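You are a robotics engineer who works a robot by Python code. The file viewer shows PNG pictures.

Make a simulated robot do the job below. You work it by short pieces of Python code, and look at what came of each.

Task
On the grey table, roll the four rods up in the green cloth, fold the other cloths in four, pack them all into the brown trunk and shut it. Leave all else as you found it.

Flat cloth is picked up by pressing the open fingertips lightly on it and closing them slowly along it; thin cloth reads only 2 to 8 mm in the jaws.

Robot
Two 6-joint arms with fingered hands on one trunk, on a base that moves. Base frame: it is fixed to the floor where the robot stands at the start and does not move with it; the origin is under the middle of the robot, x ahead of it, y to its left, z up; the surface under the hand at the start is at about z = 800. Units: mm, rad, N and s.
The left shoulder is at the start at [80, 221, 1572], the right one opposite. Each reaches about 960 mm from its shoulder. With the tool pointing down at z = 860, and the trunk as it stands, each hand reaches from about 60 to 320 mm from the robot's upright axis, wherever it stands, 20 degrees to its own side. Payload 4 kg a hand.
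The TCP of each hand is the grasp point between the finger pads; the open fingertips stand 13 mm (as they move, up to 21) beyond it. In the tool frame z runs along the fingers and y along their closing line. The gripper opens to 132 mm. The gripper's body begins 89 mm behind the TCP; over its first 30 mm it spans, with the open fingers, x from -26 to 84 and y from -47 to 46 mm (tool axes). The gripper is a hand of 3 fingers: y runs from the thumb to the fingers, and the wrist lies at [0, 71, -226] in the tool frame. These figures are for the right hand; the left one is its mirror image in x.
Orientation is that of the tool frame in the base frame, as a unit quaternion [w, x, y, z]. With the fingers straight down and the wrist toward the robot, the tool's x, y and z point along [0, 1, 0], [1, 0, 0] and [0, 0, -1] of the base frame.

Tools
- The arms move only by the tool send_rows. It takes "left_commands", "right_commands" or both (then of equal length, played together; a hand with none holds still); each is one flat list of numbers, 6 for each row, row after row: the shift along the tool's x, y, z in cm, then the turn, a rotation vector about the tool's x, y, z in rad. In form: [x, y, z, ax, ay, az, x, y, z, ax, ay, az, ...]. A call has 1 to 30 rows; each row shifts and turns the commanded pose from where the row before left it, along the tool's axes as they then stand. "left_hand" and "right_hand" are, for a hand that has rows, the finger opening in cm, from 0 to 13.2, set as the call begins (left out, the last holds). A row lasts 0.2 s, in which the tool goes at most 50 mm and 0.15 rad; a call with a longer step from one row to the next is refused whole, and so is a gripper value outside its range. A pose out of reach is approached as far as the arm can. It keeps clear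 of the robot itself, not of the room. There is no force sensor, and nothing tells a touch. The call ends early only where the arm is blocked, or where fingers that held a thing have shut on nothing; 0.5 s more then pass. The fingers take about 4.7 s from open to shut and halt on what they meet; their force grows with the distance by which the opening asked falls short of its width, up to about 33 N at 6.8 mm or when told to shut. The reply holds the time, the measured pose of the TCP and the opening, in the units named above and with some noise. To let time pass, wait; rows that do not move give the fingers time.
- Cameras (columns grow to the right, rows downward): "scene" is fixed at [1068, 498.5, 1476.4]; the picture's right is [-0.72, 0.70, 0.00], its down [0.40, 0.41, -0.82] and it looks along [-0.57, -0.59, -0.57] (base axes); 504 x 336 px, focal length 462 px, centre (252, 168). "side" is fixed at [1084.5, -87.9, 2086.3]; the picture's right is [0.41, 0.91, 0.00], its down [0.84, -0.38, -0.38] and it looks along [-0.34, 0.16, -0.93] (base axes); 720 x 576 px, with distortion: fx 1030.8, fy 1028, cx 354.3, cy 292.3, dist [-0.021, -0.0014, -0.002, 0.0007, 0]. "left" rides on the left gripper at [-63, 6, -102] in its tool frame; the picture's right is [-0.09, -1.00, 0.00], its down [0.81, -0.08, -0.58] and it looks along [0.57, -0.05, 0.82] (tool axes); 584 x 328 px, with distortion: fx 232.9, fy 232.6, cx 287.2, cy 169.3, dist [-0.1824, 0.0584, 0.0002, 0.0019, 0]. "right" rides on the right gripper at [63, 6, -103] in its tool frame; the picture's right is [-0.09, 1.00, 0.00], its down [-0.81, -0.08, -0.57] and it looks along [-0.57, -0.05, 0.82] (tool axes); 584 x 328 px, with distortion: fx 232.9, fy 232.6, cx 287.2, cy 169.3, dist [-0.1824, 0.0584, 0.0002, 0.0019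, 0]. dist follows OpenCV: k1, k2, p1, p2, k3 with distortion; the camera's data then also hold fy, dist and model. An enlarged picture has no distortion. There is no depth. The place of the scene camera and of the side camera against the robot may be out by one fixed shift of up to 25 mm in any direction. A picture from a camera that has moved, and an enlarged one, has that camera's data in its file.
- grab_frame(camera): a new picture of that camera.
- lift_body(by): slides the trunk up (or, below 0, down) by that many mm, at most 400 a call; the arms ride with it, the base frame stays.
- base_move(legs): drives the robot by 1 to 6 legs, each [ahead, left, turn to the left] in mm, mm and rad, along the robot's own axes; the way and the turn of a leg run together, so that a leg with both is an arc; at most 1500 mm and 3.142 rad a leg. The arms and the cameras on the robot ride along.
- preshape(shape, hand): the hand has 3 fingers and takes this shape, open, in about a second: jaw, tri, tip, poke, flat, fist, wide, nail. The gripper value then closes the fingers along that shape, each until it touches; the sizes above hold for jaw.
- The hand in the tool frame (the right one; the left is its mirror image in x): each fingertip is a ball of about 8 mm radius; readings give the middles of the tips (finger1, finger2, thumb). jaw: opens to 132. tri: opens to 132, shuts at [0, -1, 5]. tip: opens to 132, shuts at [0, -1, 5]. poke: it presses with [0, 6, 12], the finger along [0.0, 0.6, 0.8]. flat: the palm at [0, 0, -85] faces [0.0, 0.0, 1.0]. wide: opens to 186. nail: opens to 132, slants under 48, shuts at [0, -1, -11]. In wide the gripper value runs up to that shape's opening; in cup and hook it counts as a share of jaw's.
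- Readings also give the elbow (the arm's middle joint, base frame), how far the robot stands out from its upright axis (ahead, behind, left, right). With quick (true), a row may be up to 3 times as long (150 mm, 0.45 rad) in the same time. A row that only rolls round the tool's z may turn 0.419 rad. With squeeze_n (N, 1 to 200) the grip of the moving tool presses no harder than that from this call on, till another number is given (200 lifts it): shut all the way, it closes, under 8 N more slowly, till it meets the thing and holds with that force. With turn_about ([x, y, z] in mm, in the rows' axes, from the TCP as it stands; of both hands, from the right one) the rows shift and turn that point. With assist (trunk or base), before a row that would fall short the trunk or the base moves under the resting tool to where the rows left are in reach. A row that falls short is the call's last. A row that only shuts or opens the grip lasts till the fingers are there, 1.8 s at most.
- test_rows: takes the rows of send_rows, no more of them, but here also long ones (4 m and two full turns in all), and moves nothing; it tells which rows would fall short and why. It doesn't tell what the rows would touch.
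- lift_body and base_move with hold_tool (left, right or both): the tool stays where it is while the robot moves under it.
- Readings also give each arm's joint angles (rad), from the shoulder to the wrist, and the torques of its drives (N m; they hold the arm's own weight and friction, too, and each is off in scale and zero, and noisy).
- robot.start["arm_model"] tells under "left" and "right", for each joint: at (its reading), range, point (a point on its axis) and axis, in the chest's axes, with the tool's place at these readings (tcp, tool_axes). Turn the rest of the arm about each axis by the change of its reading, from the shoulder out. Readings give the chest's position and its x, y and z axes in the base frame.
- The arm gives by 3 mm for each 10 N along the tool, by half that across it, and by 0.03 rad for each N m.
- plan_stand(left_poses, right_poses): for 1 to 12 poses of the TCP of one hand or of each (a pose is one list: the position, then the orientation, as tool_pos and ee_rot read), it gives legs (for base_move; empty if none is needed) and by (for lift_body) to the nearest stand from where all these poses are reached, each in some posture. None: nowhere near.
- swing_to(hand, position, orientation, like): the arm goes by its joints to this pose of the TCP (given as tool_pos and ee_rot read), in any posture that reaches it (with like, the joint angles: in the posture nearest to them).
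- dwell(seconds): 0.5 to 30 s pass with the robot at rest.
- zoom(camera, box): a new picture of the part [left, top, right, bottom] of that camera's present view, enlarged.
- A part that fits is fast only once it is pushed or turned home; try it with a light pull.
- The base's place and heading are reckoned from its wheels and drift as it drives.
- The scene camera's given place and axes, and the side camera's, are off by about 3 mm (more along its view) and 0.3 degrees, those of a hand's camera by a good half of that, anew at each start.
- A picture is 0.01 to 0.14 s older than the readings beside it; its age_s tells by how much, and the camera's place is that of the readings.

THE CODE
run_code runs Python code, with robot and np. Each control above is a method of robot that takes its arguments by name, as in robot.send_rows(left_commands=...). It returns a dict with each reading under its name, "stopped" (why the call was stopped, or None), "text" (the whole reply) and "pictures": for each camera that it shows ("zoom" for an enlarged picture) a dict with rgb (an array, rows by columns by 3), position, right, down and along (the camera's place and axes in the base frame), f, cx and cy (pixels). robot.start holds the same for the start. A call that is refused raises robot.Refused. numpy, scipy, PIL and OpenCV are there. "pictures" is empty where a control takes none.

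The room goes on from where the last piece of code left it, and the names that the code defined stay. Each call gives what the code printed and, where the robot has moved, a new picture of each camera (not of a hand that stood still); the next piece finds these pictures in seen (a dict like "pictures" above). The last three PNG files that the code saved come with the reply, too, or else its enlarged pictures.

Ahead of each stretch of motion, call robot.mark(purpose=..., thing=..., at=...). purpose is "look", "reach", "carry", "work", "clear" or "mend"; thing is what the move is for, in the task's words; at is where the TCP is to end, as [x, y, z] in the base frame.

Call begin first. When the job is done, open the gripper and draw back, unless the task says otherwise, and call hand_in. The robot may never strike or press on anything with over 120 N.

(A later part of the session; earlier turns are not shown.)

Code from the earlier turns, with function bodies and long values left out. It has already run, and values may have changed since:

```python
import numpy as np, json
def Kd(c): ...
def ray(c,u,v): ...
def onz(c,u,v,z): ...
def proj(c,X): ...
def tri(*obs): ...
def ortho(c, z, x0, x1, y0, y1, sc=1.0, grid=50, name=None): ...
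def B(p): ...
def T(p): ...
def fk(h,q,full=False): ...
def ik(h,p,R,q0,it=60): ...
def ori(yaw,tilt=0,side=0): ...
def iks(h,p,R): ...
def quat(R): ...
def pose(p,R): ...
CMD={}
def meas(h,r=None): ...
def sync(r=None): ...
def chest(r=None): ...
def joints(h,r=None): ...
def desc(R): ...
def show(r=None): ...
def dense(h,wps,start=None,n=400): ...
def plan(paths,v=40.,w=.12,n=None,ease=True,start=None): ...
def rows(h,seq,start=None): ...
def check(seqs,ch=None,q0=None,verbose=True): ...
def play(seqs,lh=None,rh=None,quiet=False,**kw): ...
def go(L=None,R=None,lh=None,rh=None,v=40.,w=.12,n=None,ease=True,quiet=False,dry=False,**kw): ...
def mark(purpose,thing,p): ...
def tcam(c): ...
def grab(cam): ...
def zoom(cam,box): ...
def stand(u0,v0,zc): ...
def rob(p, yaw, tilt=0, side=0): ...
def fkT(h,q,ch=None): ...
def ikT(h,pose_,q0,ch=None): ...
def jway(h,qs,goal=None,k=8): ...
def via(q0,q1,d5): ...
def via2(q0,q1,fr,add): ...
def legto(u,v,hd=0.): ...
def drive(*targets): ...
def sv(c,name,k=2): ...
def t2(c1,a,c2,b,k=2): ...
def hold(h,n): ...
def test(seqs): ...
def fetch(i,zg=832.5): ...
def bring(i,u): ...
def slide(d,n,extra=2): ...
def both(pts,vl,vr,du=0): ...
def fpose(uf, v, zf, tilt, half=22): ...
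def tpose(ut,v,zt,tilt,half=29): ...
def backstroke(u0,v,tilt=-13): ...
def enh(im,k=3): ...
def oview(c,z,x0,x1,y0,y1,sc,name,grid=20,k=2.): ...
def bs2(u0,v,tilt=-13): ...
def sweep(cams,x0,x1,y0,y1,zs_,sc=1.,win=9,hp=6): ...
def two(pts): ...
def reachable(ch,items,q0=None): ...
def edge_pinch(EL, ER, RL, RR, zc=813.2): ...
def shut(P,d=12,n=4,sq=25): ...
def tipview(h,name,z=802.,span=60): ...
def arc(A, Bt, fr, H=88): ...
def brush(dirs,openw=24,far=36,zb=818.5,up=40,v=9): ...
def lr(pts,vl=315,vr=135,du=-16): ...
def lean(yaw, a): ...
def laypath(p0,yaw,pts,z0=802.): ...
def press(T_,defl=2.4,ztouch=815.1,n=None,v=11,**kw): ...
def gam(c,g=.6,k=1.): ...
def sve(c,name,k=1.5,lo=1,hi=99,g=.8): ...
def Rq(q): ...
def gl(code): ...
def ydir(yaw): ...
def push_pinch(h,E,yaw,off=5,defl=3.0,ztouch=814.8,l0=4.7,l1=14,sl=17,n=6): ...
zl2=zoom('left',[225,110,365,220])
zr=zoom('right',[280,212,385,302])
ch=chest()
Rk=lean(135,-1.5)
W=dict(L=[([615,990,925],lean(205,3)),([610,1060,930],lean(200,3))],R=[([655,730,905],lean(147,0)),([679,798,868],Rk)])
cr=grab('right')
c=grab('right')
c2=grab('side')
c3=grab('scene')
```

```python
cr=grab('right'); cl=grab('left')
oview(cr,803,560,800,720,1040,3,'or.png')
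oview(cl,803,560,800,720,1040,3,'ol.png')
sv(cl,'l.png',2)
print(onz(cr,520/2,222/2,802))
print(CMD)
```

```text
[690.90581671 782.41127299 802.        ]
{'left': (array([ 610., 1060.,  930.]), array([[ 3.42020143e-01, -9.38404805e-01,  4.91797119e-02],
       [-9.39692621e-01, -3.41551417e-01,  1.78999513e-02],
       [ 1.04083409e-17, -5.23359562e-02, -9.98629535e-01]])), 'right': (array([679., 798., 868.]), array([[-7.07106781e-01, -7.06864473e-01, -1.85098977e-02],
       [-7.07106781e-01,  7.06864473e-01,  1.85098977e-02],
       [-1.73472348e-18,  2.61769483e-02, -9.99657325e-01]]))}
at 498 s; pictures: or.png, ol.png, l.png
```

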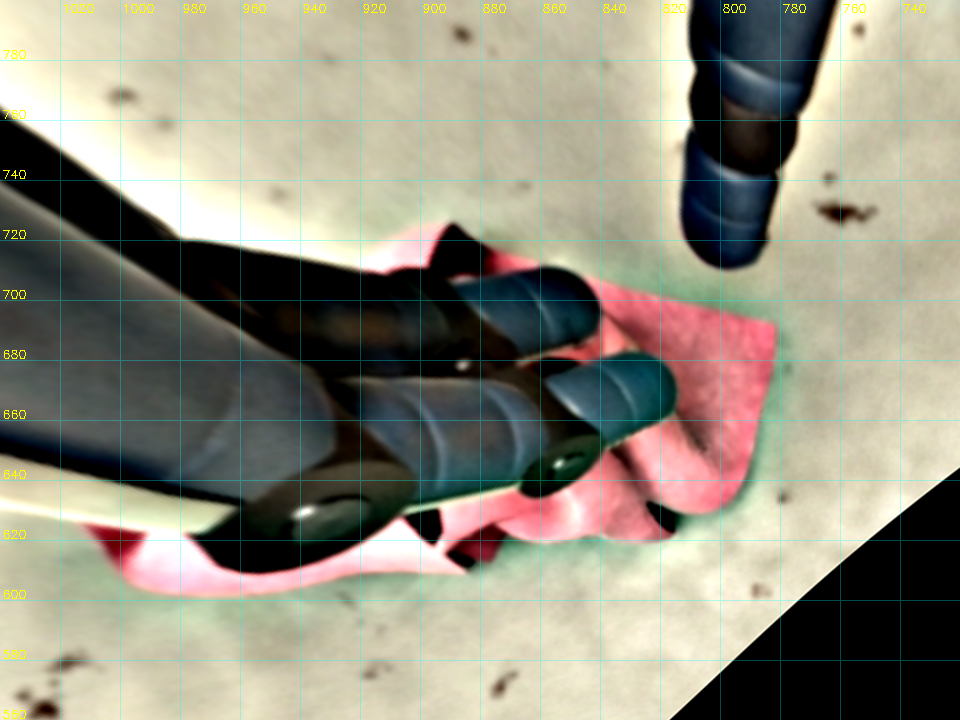

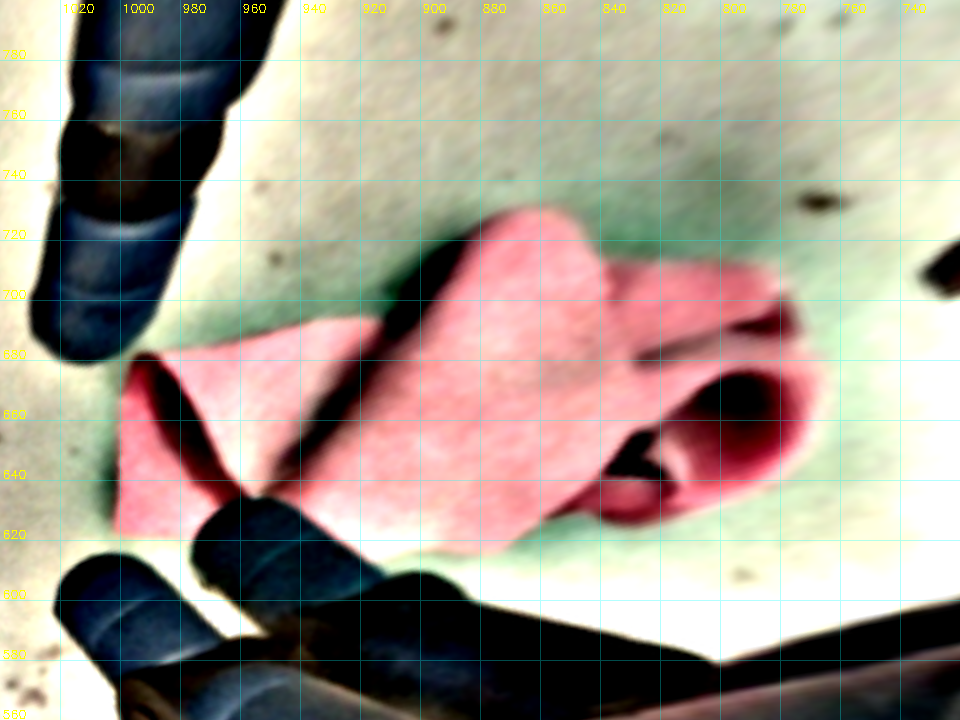

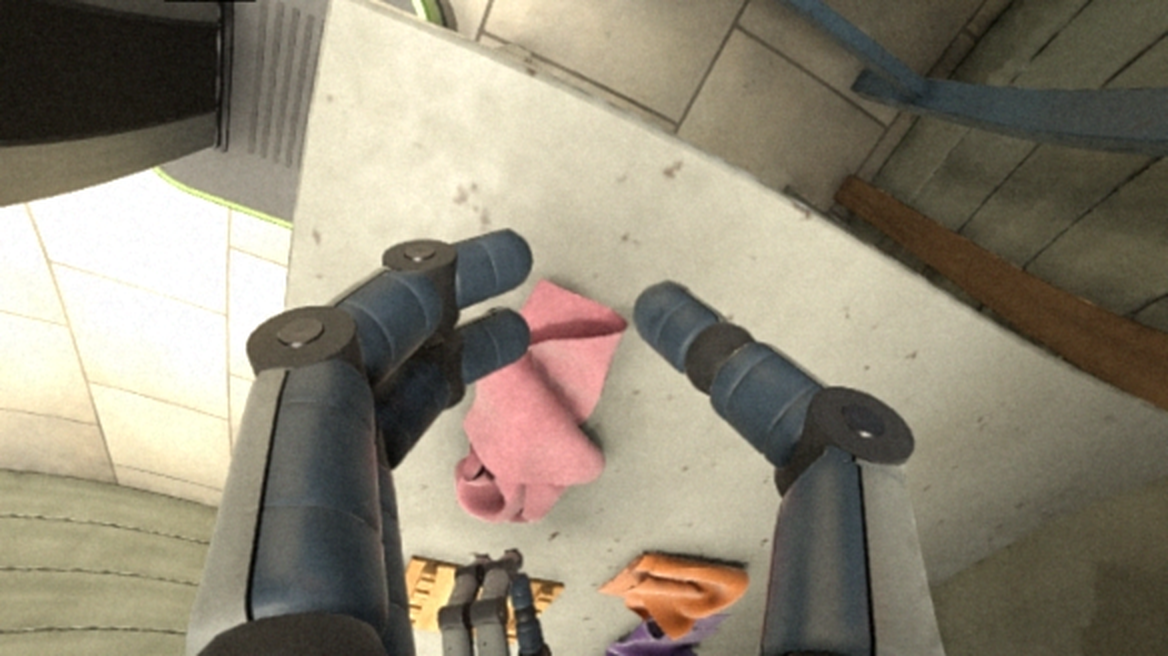

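```python
mark('reach','pink cloth corner',[674,799,813])
r=press({'right':(673.5,799.5,Rk)},defl=2.2,ztouch=815.2)
show()
d=ydir(135)
seq=slide({'right':np.array([d[0],d[1],0])*9},4,2)
print(type(seq))
```

```text
right free [ 0.1 -0.8 -0.1] cmd z 813.1 meas [674.3 799.8 815.4] give 2.4
t 500.4 stopped None
  left [ 609.6 1058.4  930.4] yaw -160 tilt 3 side 1 err [-0.4 -1.6  0.4] open 27.0 tips [[-12.3, 21.2, 4.2], [12.2, 20.3, 5.3], [0.7, -22.3, 3.2]] q [-0.28 -0.28  2.11 -0.44 -1.21 -2.5 ]
  right [674.3 799.8 815.4] yaw 135 tilt -1 side 1 err [ 0.9 -0.6  2.3] open 20.5 tips [[11.4, 18.2, 4.2], [-11.3, 18.5, 4.8], [-0.1, -18.8, 4.1]] q [-0.47  0.06  1.45 -0.66 -1.33 -1.78]
<class 'dict'>
at 500 s; pictures: scene, right, side
```

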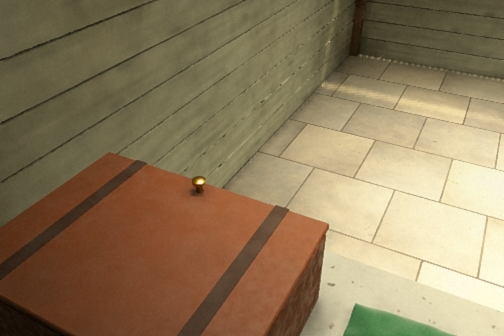

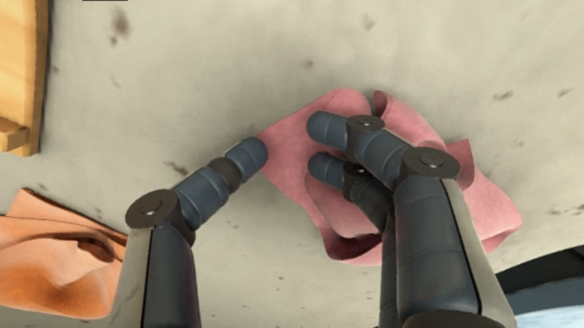

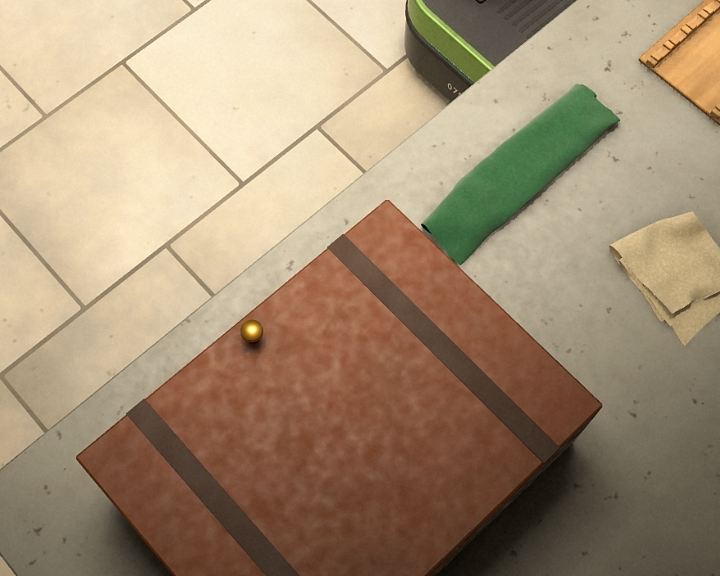

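```python
r=play(seq,rh=0,squeeze_n=25,quiet=True)
mark('work','pink cloth',[668,815,870])
r=go(R=[([668,815,870],Rk)],v=20)
c=grab('right'); sv(c,'r.png',2)
```

```text
t 503.7 stopped None
  left [ 609.9 1058.4  930.3] yaw -160 tilt 3 side 1 err [-0.1 -1.6  0.3] open 27.0 tips [[-12.3, 21.2, 4.2], [12.2, 20.3, 5.3], [0.7, -22.3, 3.2]] q [-0.28 -0.28  2.11 -0.44 -1.22 -2.5 ]
  right [668.1 814.1 869.6] yaw 135 tilt -1 side 1 err [ 0.1 -0.9 -0.4] open 0.0 tips [[11.7, 2.2, 5.4], [-12.1, 6.9, 6.4], [-0.1, -10.0, 4.0]] q [-0.51  0.05  1.62 -0.64 -1.48 -1.85]
at 505 s; pictures: scene, right, side, r.png
```

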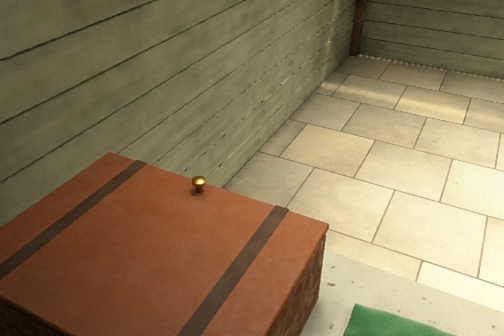

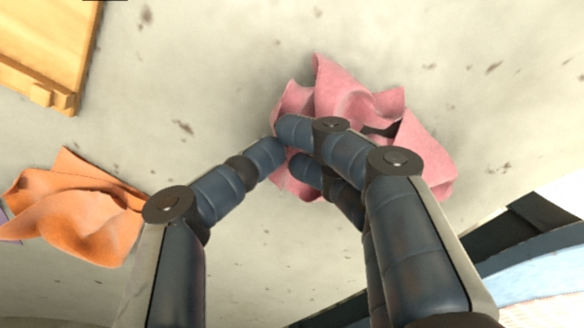

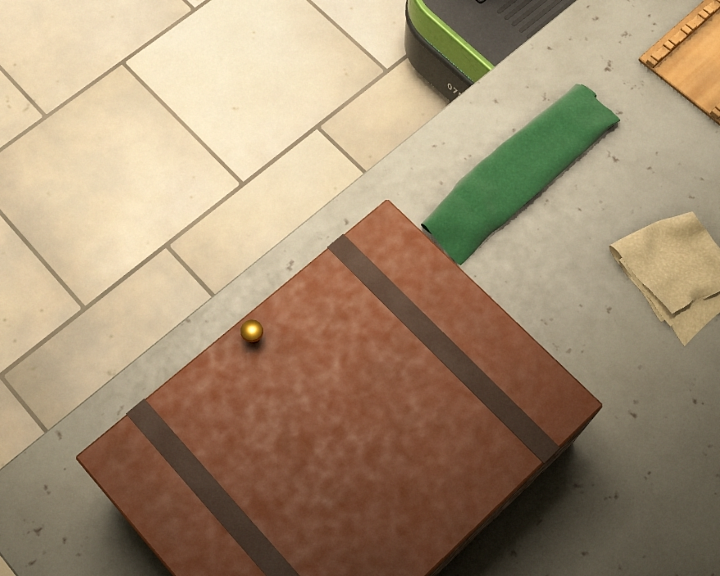

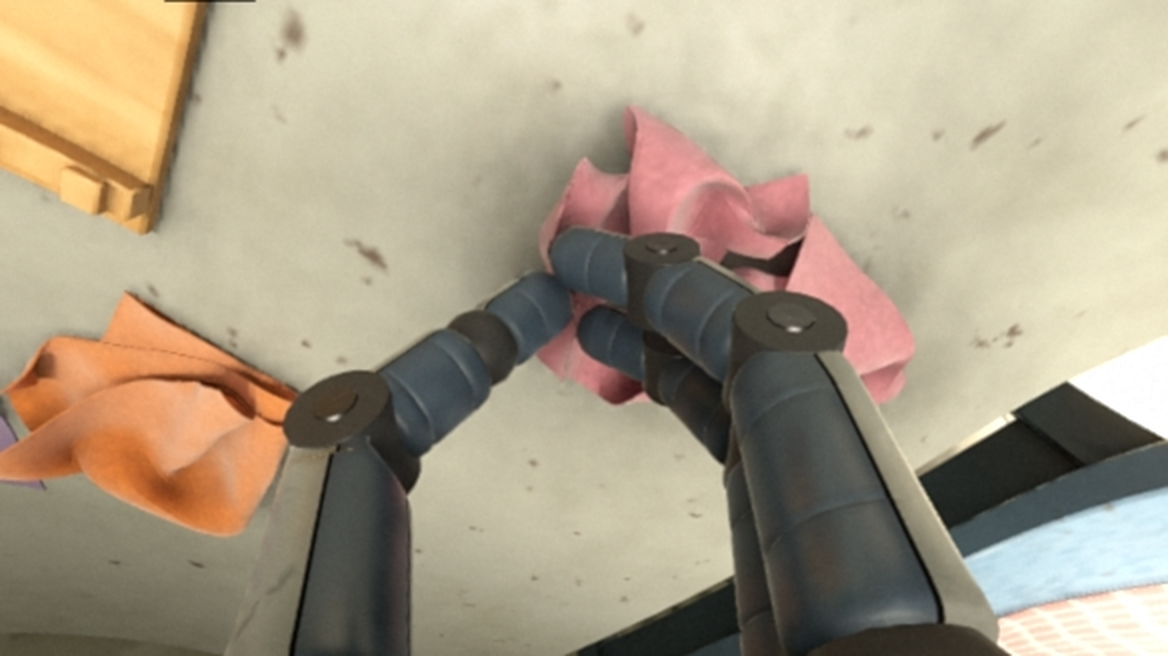

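```python
c=zoom('left',[190,170,330,300]); sv(c,'l.png',1.5)
c=zoom('right',[240,90,360,190]); sv(c,'r.png',1.5)
print(chest())
for z,t in [(1000,0),(1100,10),(1150,20),(1200,25),(1230,30)]:
    try:
        print(z,t); go(R=[([680,840,z],lean(150,t))],dry=True)
    except Exception as e: print(e)
```

```text
(array([ 191.6285548 ,  884.57784111, 1472.2       ]), array([[ 9.99993199e-01, -1.45638781e-03,  1.35757972e-03],
       [ 1.45638781e-03,  9.99993199e-01,  2.94919168e-04],
       [-1.40000000e-03, -3.00000000e-04,  1.00000000e+00]]))
1000 0
right 6 rows; ik err 0.0 margins [1.33 1.22 0.67 2.22 0.37 0.76] max dq 0.09 end [-0.54  0.13  1.9  -0.6  -1.64 -2.24]
1100 10
right 8 rows; ik err 0.0 margins [1.24 1.22 0.48 2.07 0.25 0.63] max dq 0.09 end [-0.62  0.2   2.09 -0.79 -1.76 -2.37]
1150 20
right 10 rows; ik err 0.0 margins [1.16 1.21 0.4  1.89 0.27 0.58] max dq 0.09 end [-0.71  0.22  2.17 -0.97 -1.74 -2.43]
1200 25
right 11 rows; ik err 0.0 margins [1.12 1.21 0.35 1.79 0.26 0.48] max dq 0.09 end [-0.75  0.28  2.22 -1.08 -1.75 -2.52]
1230 30
right 12 rows; ik err 0.0 margins [1.08 1.21 0.32 1.7  0.27 0.44] max dq 0.09 end [-0.78  0.31  2.24 -1.16 -1.72 -2.57]
at 509 s; pictures: l.png, r.png
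```

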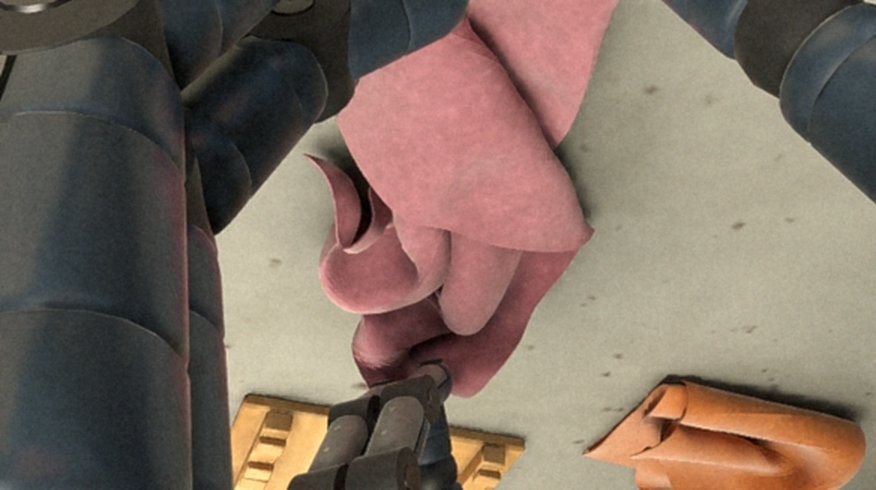

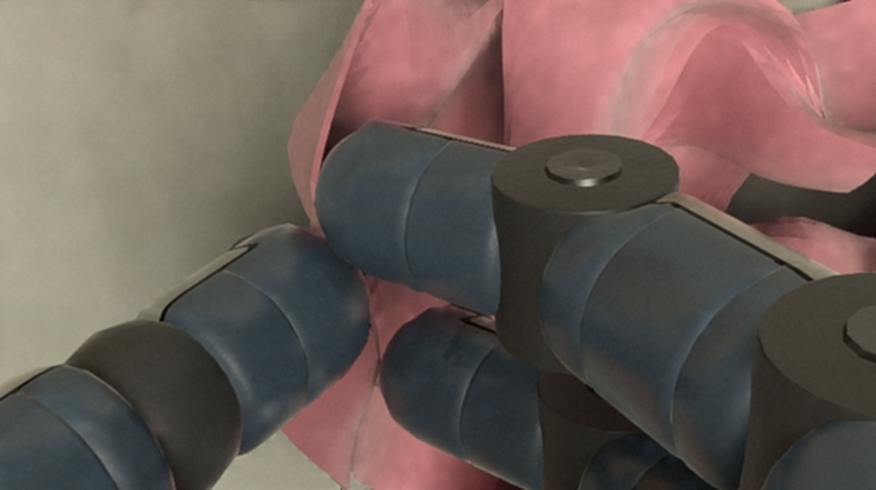

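```python
mark('work','pink cloth',[680,840,1200])
print(desc(ori(200,3,25)), ori(200,3,25)[:,2], ori(200,3,-25)[:,2])
Lw=[([610,1065,950],ori(200,3,0)),([610,1070,985],ori(200,3,0))]
for s in (20,-20):
    Rl=ori(200,3,s)
    print(s,Rl[:,2])
    go(L=[([610,1070,985],Rl)],R=[([680,850,1200],lean(150,25))],v=30,dry=True)
```

```text
yaw -162 tilt 3 side 25 [ 0.05069072  0.42242269 -0.9049804 ] [ 0.05069072 -0.42242269 -0.9049804 ]
20 [ 0.05127939  0.3418626  -0.93834982]
left 14 rows; ik err 0.0 margins [1.4  0.88 0.43 2.08 0.55 0.45] max dq 0.03 end [-0.47 -0.19  2.13 -0.78 -1.45 -2.55]
right 14 rows; ik err 0.0 margins [1.1  1.21 0.37 1.77 0.25 0.49] max dq 0.07 end [-0.77  0.3   2.2  -1.09 -1.76 -2.51]
-20 [ 0.05127939 -0.3418626  -0.93834982]
left 14 rows; ik err 0.0 margins [1.61 0.87 0.32 2.44 0.72 0.27] max dq 0.04 end [ 0.07 -0.27  2.24  0.1  -1.28 -2.73]
right 14 rows; ik err 0.0 margins [1.1  1.21 0.37 1.77 0.25 0.49] max dq 0.07 end [-0.77  0.3   2.2  -1.09 -1.76 -2.51]
at 509 s; pictures: none, as the robot has not moved
```

```python
r=go(L=[([620,1065,975],ori(195,3,-20))],R=[([680,850,1200],lean(150,25))],v=28)
c=grab('left'); sv(c,'l.png',2)
c=grab('right'); sv(c,'r.png',2)
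```

```text
t 515.3 stopped None
  left [ 619.7 1064.7  975. ] yaw -166 tilt 3 side -20 err [-0.3 -0.3  0. ] open 27.0 tips [[-12.3, 21.2, 4.2], [12.2, 20.3, 5.3], [0.7, -22.3, 3.2]] q [ 0.06 -0.27  2.21  0.15 -1.23 -2.82]
  right [ 679.7  849.  1199.5] yaw 150 tilt 21 side -12 err [-0.3 -1.  -0.5] open 0.0 tips [[12.1, 2.1, 3.8], [-12.7, 3.2, 4.0], [-0.7, -5.1, 2.2]] q [-0.77  0.29  2.21 -1.09 -1.77 -2.51]
at 515 s; pictures: scene, right, left, side, l.png, r.png
```

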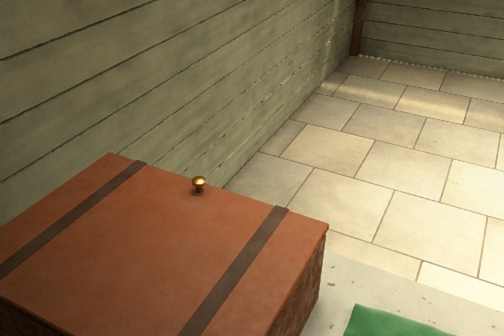

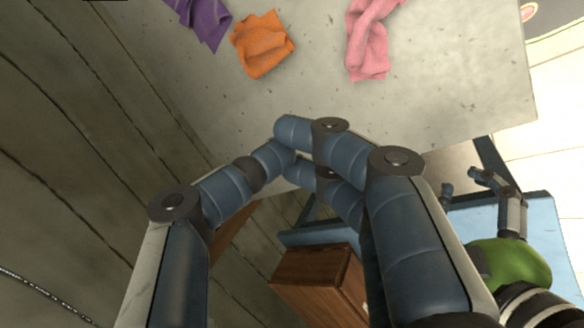

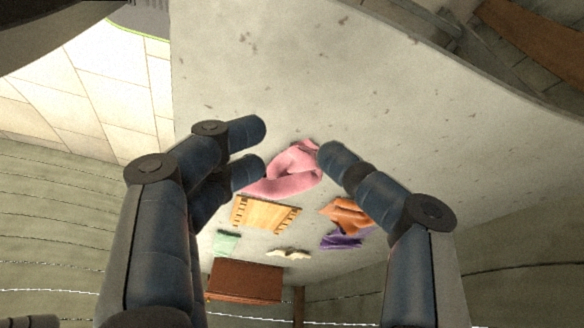

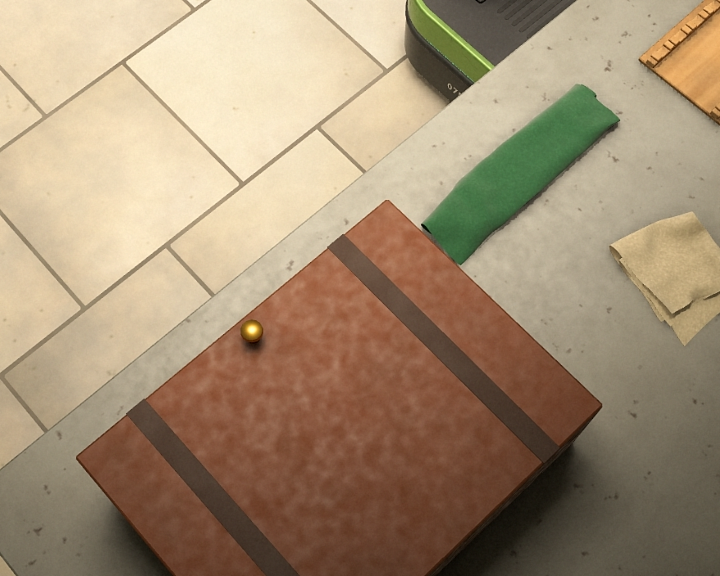

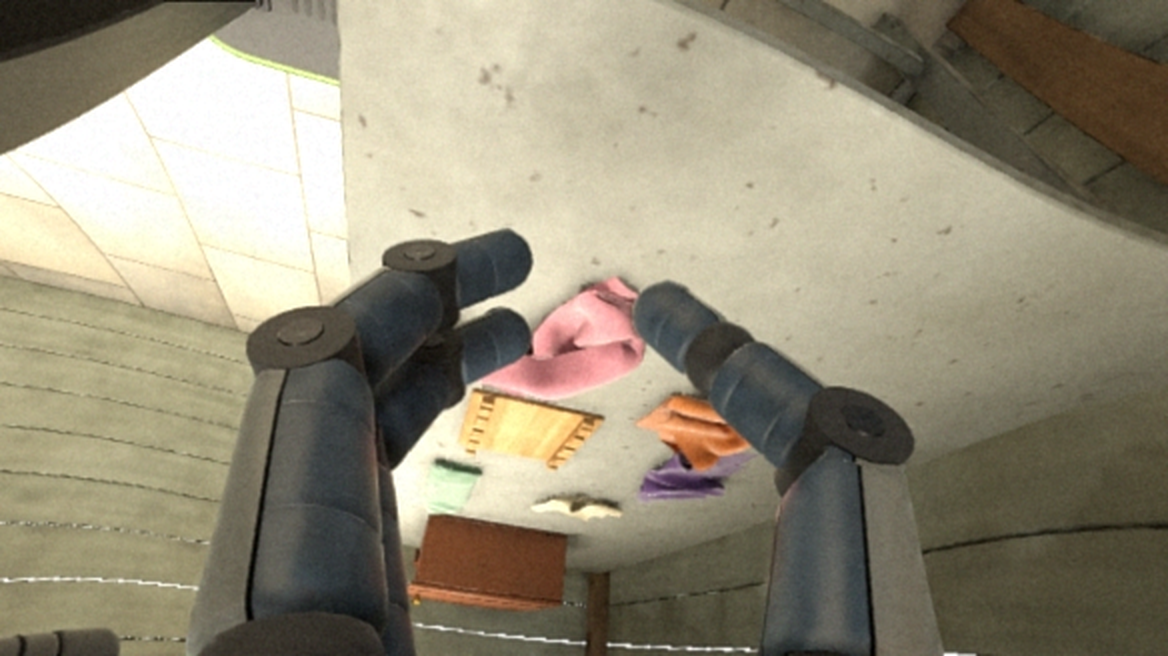

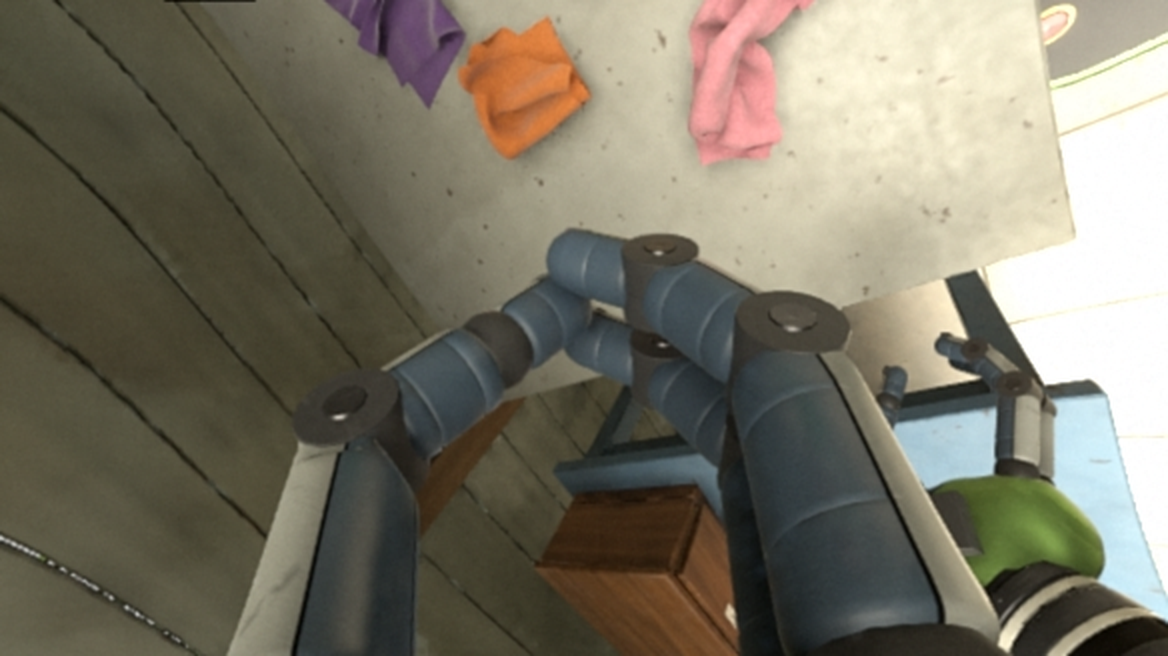

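```python
c1=zoom('right',[325,0,425,95]); sve(c1,'r.png',1.5)
c2=zoom('left',[225,120,345,215]); sve(c2,'l.png',1.5)
oview(c2,808,560,860,700,1000,3,'ol.png')
cr=grab('right')
for p in [(351,82),(384,79),(390,69),(405,3),(345,20)]:
    print(p,onz(cr,*p,803))
```

```text
(351, 82) [751.85047512 884.21997836 803.        ]
(384, 79) [690.2878582 908.1013756 803.       ]
(390, 69) [672.1057219  895.46030082 803.        ]
(405, 3) [603.86014079 805.01137212 803.        ]
(345, 20) [704.47196007 774.24577923 803.        ]
at 515 s; pictures: r.png, l.png, ol.png
```

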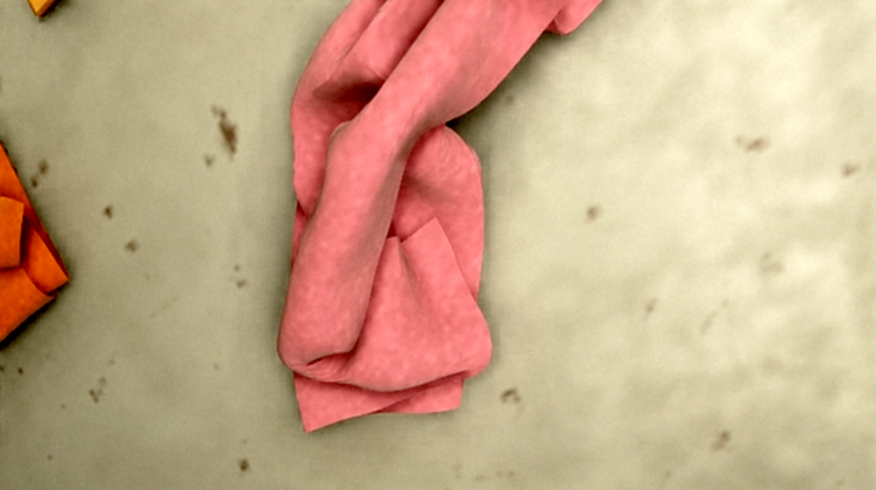

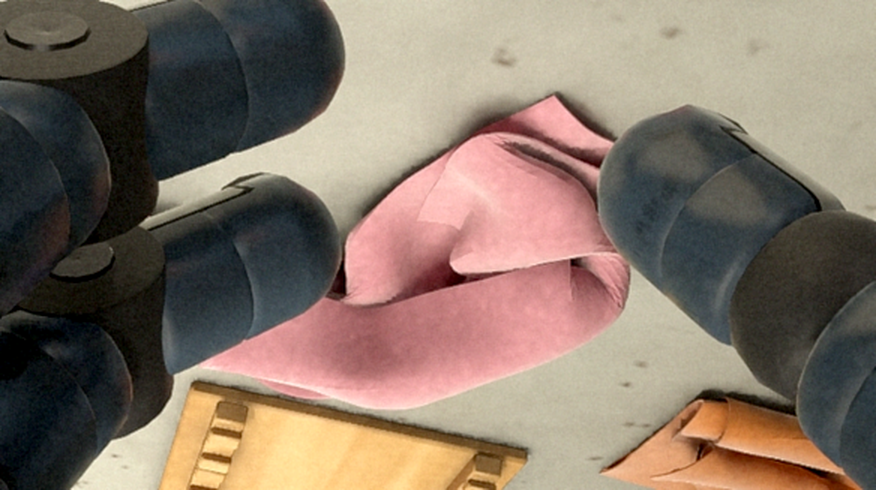

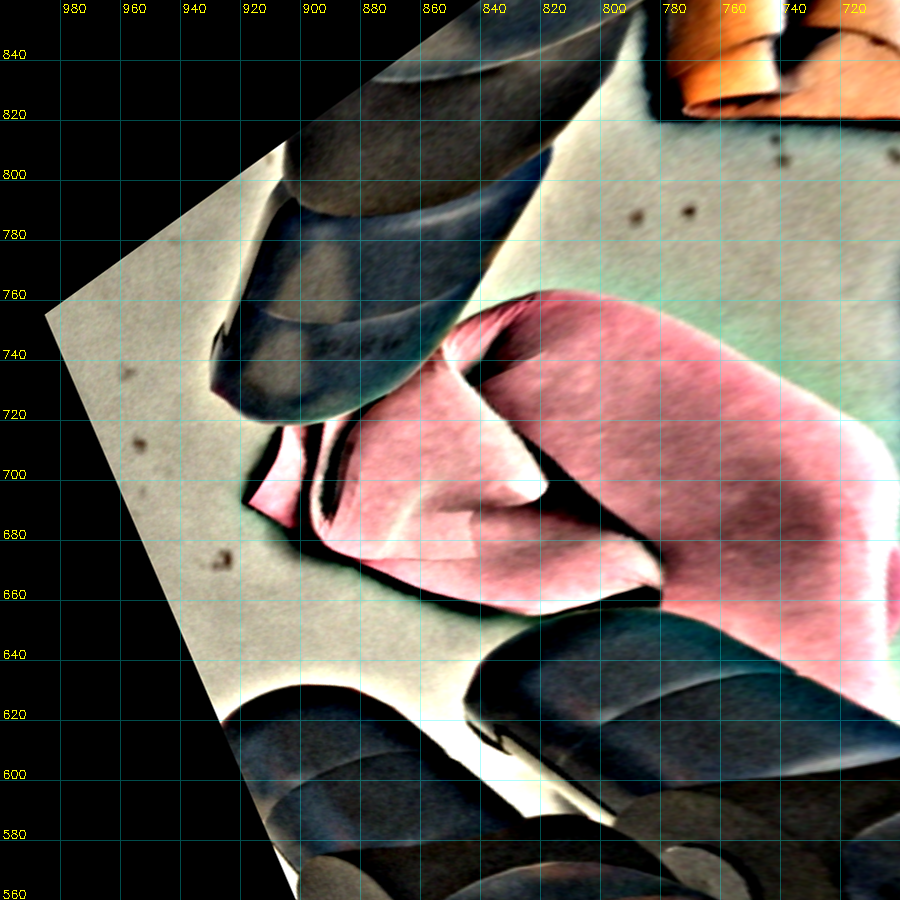

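```python
mark('mend','pink cloth',[650,735,930])
Lw=[([700,985,905],lean(195,0))]
Rw=[([650,735,935],lean(160,0))]
go(L=Lw,R=Rw,v=35,dry=True)
r=go(L=Lw,R=Rw,v=35,lh=27,rh=27)
cr=grab('right'); cl=grab('left')
sv(cr,'r.png',2); sv(cl,'l.png',2)
```

```text
left 11 rows; ik err 0.0 margins [1.5  0.9  0.38 2.45 0.78 0.2 ] max dq 0.07 end [-0.37  0.03  1.74 -0.41 -1.21 -2.48]
right 11 rows; ik err 0.0 margins [1.12 1.03 0.35 1.8  0.25 0.49] max dq 0.08 end [-0.29 -0.12  1.99 -0.41 -1.3  -2.51]
t 518.0 stopped None
  left [699.9 983.8 905.5] yaw -165 tilt -0 side -0 err [-0.1 -1.2  0.5] open 27.0 tips [[-12.3, 21.2, 4.2], [12.2, 20.3, 5.3], [0.7, -22.3, 3.2]] q [-0.37  0.02  1.76 -0.41 -1.21 -2.48]
  right [650.  734.1 934.1] yaw 160 tilt 0 side -0 err [-0.  -0.9 -0.9] open 27.5 tips [[12.2, 20.7, 5.7], [-12.8, 21.2, 4.4], [0.7, -23.2, 4.6]] q [-0.3  -0.13  2.   -0.42 -1.3  -2.5 ]
at 518 s; pictures: scene, right, left, side, r.png, l.png
```

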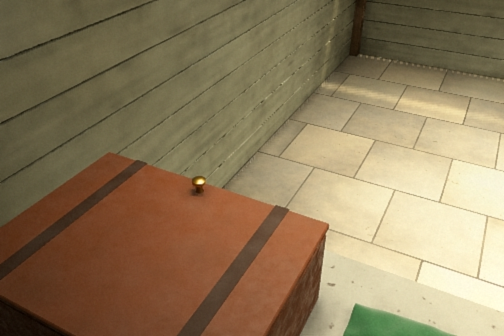

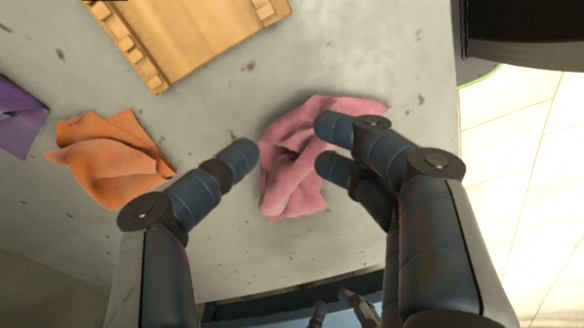

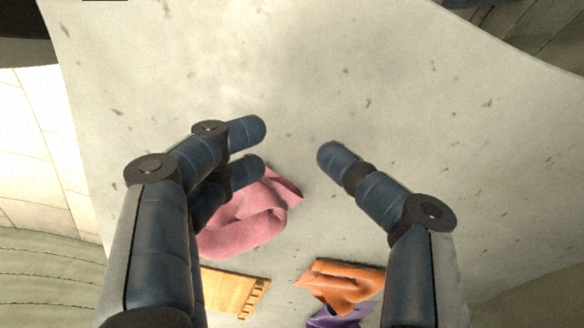

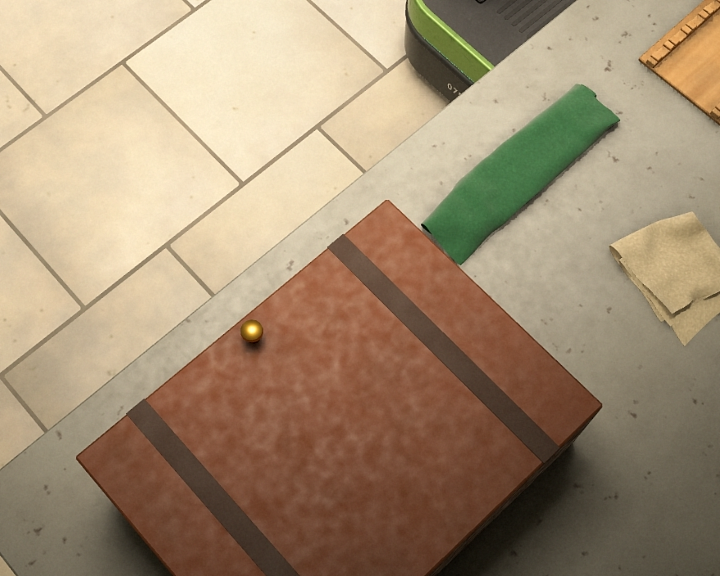

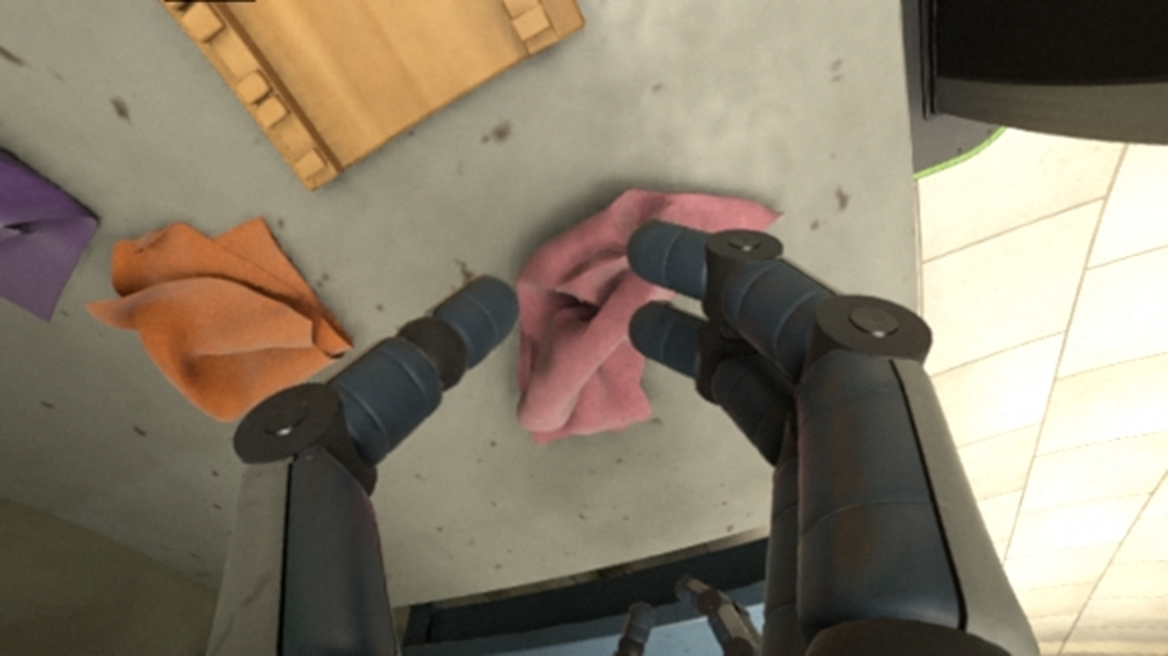

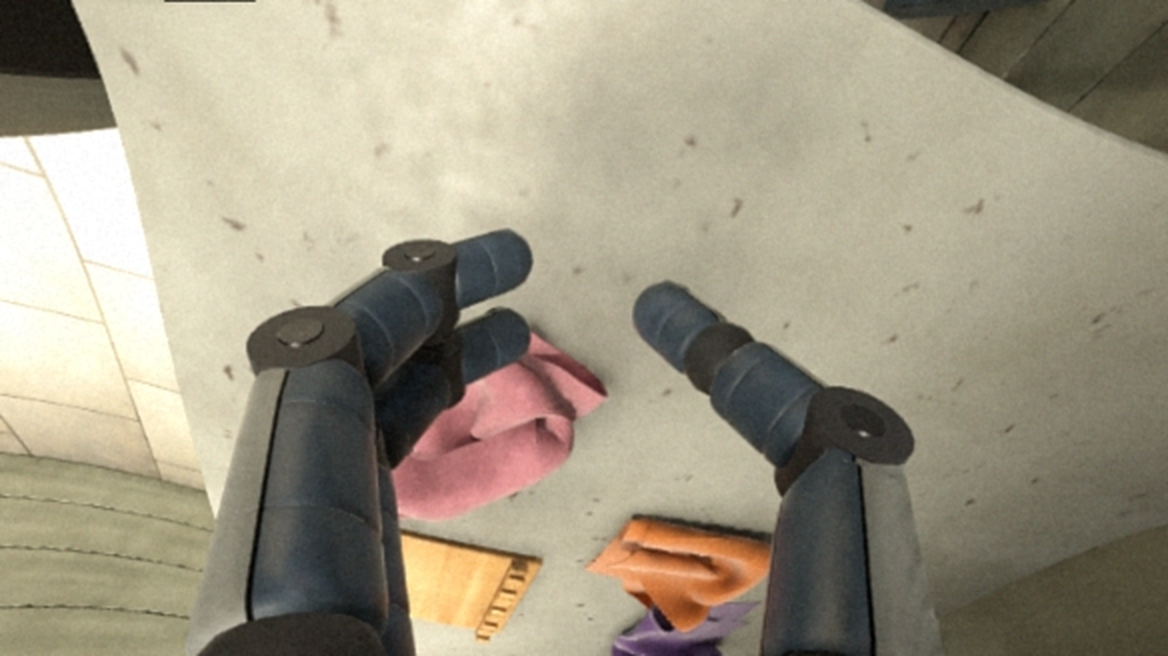

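```python
z1=zoom('right',[245,80,405,230]); sve(z1,'r.png',1.6)
z2=zoom('left',[190,160,315,265]); sve(z2,'l.png',1.6)
z3=zoom('right',[300,85,400,140]); sve(z3,'r2.png',1.6)
print(z1['rgb'].shape)
```

```text
(327, 584, 3)
at 518 s; pictures: r.png, l.png, r2.png
```

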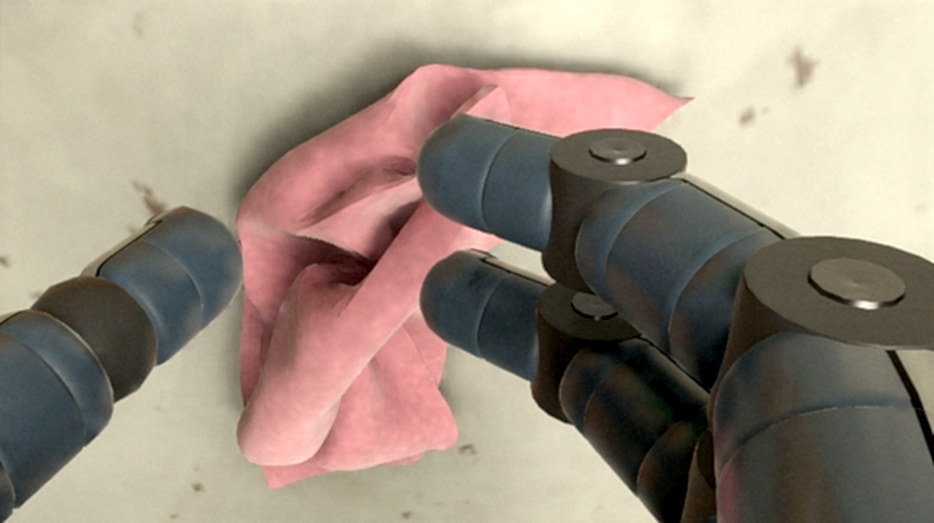

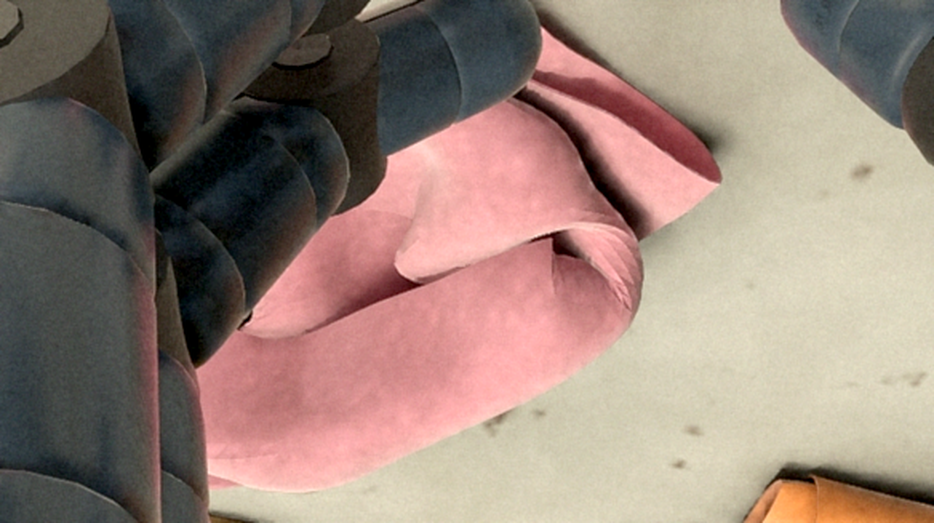

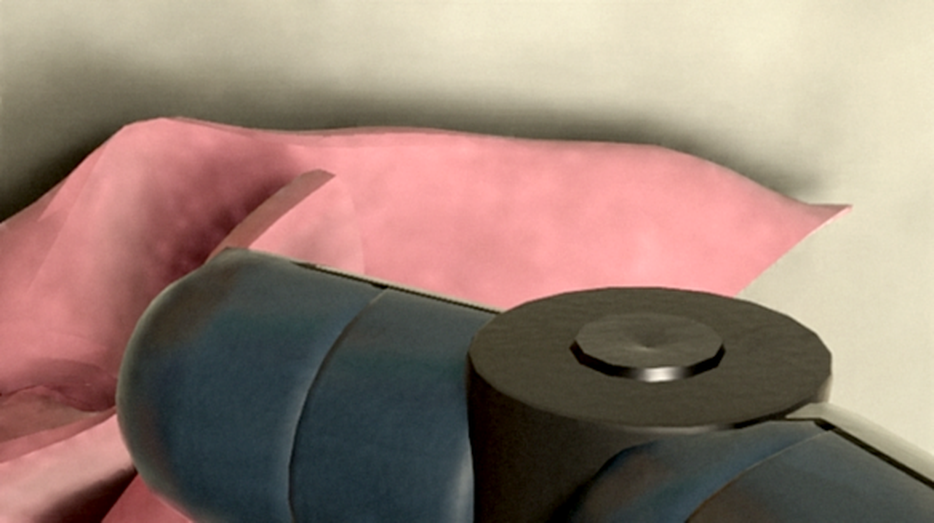

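```python
for p in [(850,207),(800,203),(740,293),(660,147),(450,130),(180,118),(330,175)]:
    print(p,[np.round(onz(z3,p[0]/1.6,p[1]/1.6,z),0) for z in (803,815)])
oview(cr,806,520,800,700,960,3.2,'or.png')
print(cr.keys())
```

```text
(850, 207) [array([555., 798., 803.]), array([559., 792., 815.])]
(800, 203) [array([560., 795., 803.]), array([564., 789., 815.])]
(740, 293) [array([569., 803., 803.]), array([572., 797., 815.])]
(660, 147) [array([574., 781., 803.]), array([576., 776., 815.])]
(450, 130) [array([595., 769., 803.]), array([597., 764., 815.])]
(180, 118) [array([623., 754., 803.]), array([623., 750., 815.])]
(330, 175) [array([610., 768., 803.]), array([610., 763., 815.])]
dict_keys(['position', 'right', 'down', 'along', 'f', 'cx', 'cy', 'fy', 'dist', 'model', 'age_s', 'rgb'])
at 518 s; pictures: or.png
```

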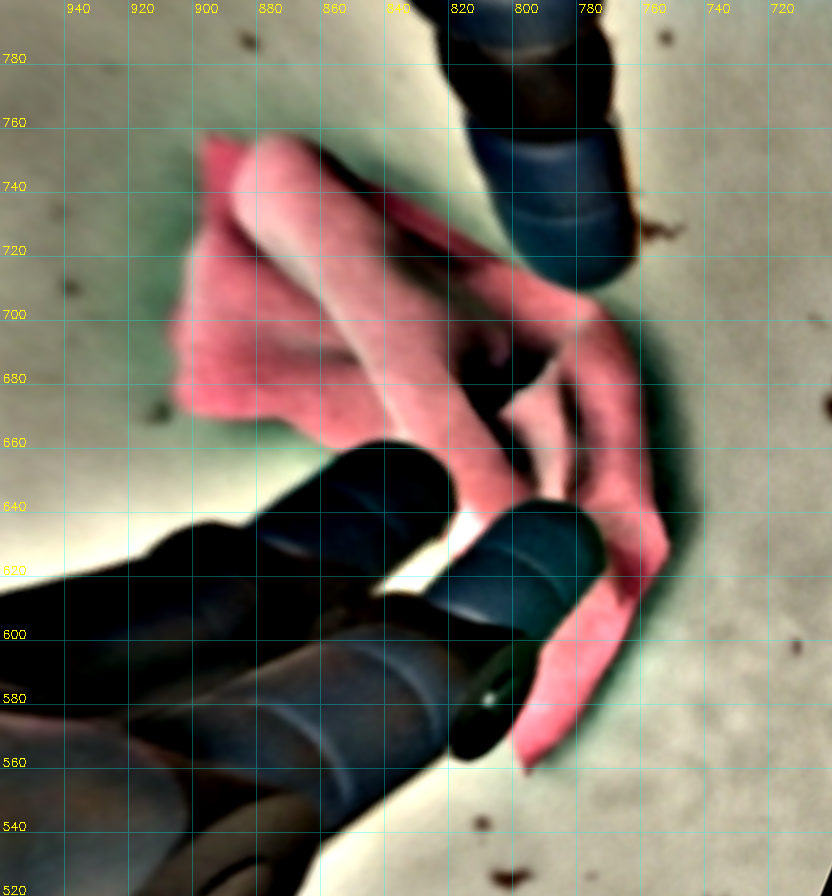

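```python
mark('reach','pink cloth corner',[580,792,815])
Rw=[([578,790,880],lean(80,0))]
go(R=Rw,v=30,w=0.2,dry=True)
go(R=[([578,790,880],lean(80,0)),([578,790,815],lean(80,0))],v=30,w=0.14,dry=True)
go(R=[([578,790,880],lean(80,0)),([640,820,1200],lean(130,20))],v=30,w=0.14,dry=True)
```

```text
right 12 rows; ik err 35.6 margins [1.32 1.03 0.58 2.15 0.   0.56] max dq 0.16 end [-0.55 -0.01  1.72 -0.6  -2.01 -1.06]
right 15 rows; ik err 33.0 margins [1.3  1.03 0.57 2.14 0.   0.56] max dq 0.15 end [-0.54  0.    1.51 -0.55 -1.96 -0.95]
right 23 rows; ik err 35.1 margins [1.11 1.01 0.37 1.57 0.   0.56] max dq 0.17 end [-0.76  0.33  2.19 -1.29 -2.01 -2.44]
at 518 s; pictures: none, as the robot has not moved
```

```python
for yaw in (95,105,115):
    for t in (0,6):
        R_=ori(yaw,t,0)
        print(yaw,t,R_[:,2].round(2),end=' ')
        go(R=[([578,790,875],R_),([578,790,815],R_)],v=30,w=0.14,dry=True)
```

```text
95 0 [ 0.  0. -1.] right 13 rows; ik err 0.0 margins [1.29 1.02 0.57 2.15 0.04 0.56] max dq 0.16 end [-0.57 -0.04  1.56 -0.63 -1.83 -1.15]
95 6 [ 0.1   0.   -0.99] right 13 rows; ik err 0.0 margins [1.26 1.   0.56 2.13 0.09 0.56] max dq 0.16 end [-0.61 -0.09  1.6  -0.66 -1.79 -1.06]
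105 0 [ 0.  0. -1.] right 11 rows; ik err 0.0 margins [1.28 1.01 0.57 2.15 0.13 0.56] max dq 0.17 end [-0.59 -0.07  1.59 -0.66 -1.74 -1.29]
105 6 [ 0.1   0.   -0.99] right 11 rows; ik err 0.0 margins [1.24 0.98 0.56 2.12 0.18 0.57] max dq 0.18 end [-0.63 -0.12  1.63 -0.71 -1.69 -1.19]
115 0 [ 0.  0. -1.] right 10 rows; ik err 0.0 margins [1.27 1.   0.56 2.16 0.24 0.56] max dq 0.18 end [-0.6  -0.1   1.62 -0.69 -1.64 -1.42]
115 6 [ 0.1   0.   -0.99] right 10 rows; ik err 0.0 margins [1.23 0.97 0.55 2.11 0.29 0.57] max dq 0.19 end [-0.64 -0.15  1.66 -0.74 -1.59 -1.32]
at 518 s; pictures: none, as the robot has not moved
```

```python
Rk=ori(103,2,0)
r=go(R=[([580,790,865],Rk)],v=30,w=0.14,rh=36)
cr=grab('right'); sv(cr,'r.png',2)
z3=zoom('right',[200,60,400,260]); sve(z3,'r2.png',1.8)
```

```text
t 520.5 stopped None
  left [700.  983.9 905.7] yaw -165 tilt -0 side -0 err [ 0.  -1.1  0.7] open 27.0 tips [[-12.3, 21.2, 4.2], [12.2, 20.3, 5.3], [0.7, -22.3, 3.2]] q [-0.37  0.02  1.76 -0.41 -1.21 -2.48]
  right [580.3 789.3 864.4] yaw 103 tilt 2 side -0 err [ 0.3 -0.7 -0.6] open 35.2 tips [[12.2, 26.2, 6.0], [-12.3, 26.0, 5.3], [0.1, -26.5, 4.3]] q [-0.6  -0.1   1.76 -0.7  -1.86 -1.32]
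at 520 s; pictures: scene, right, side, r.png, r2.png
```

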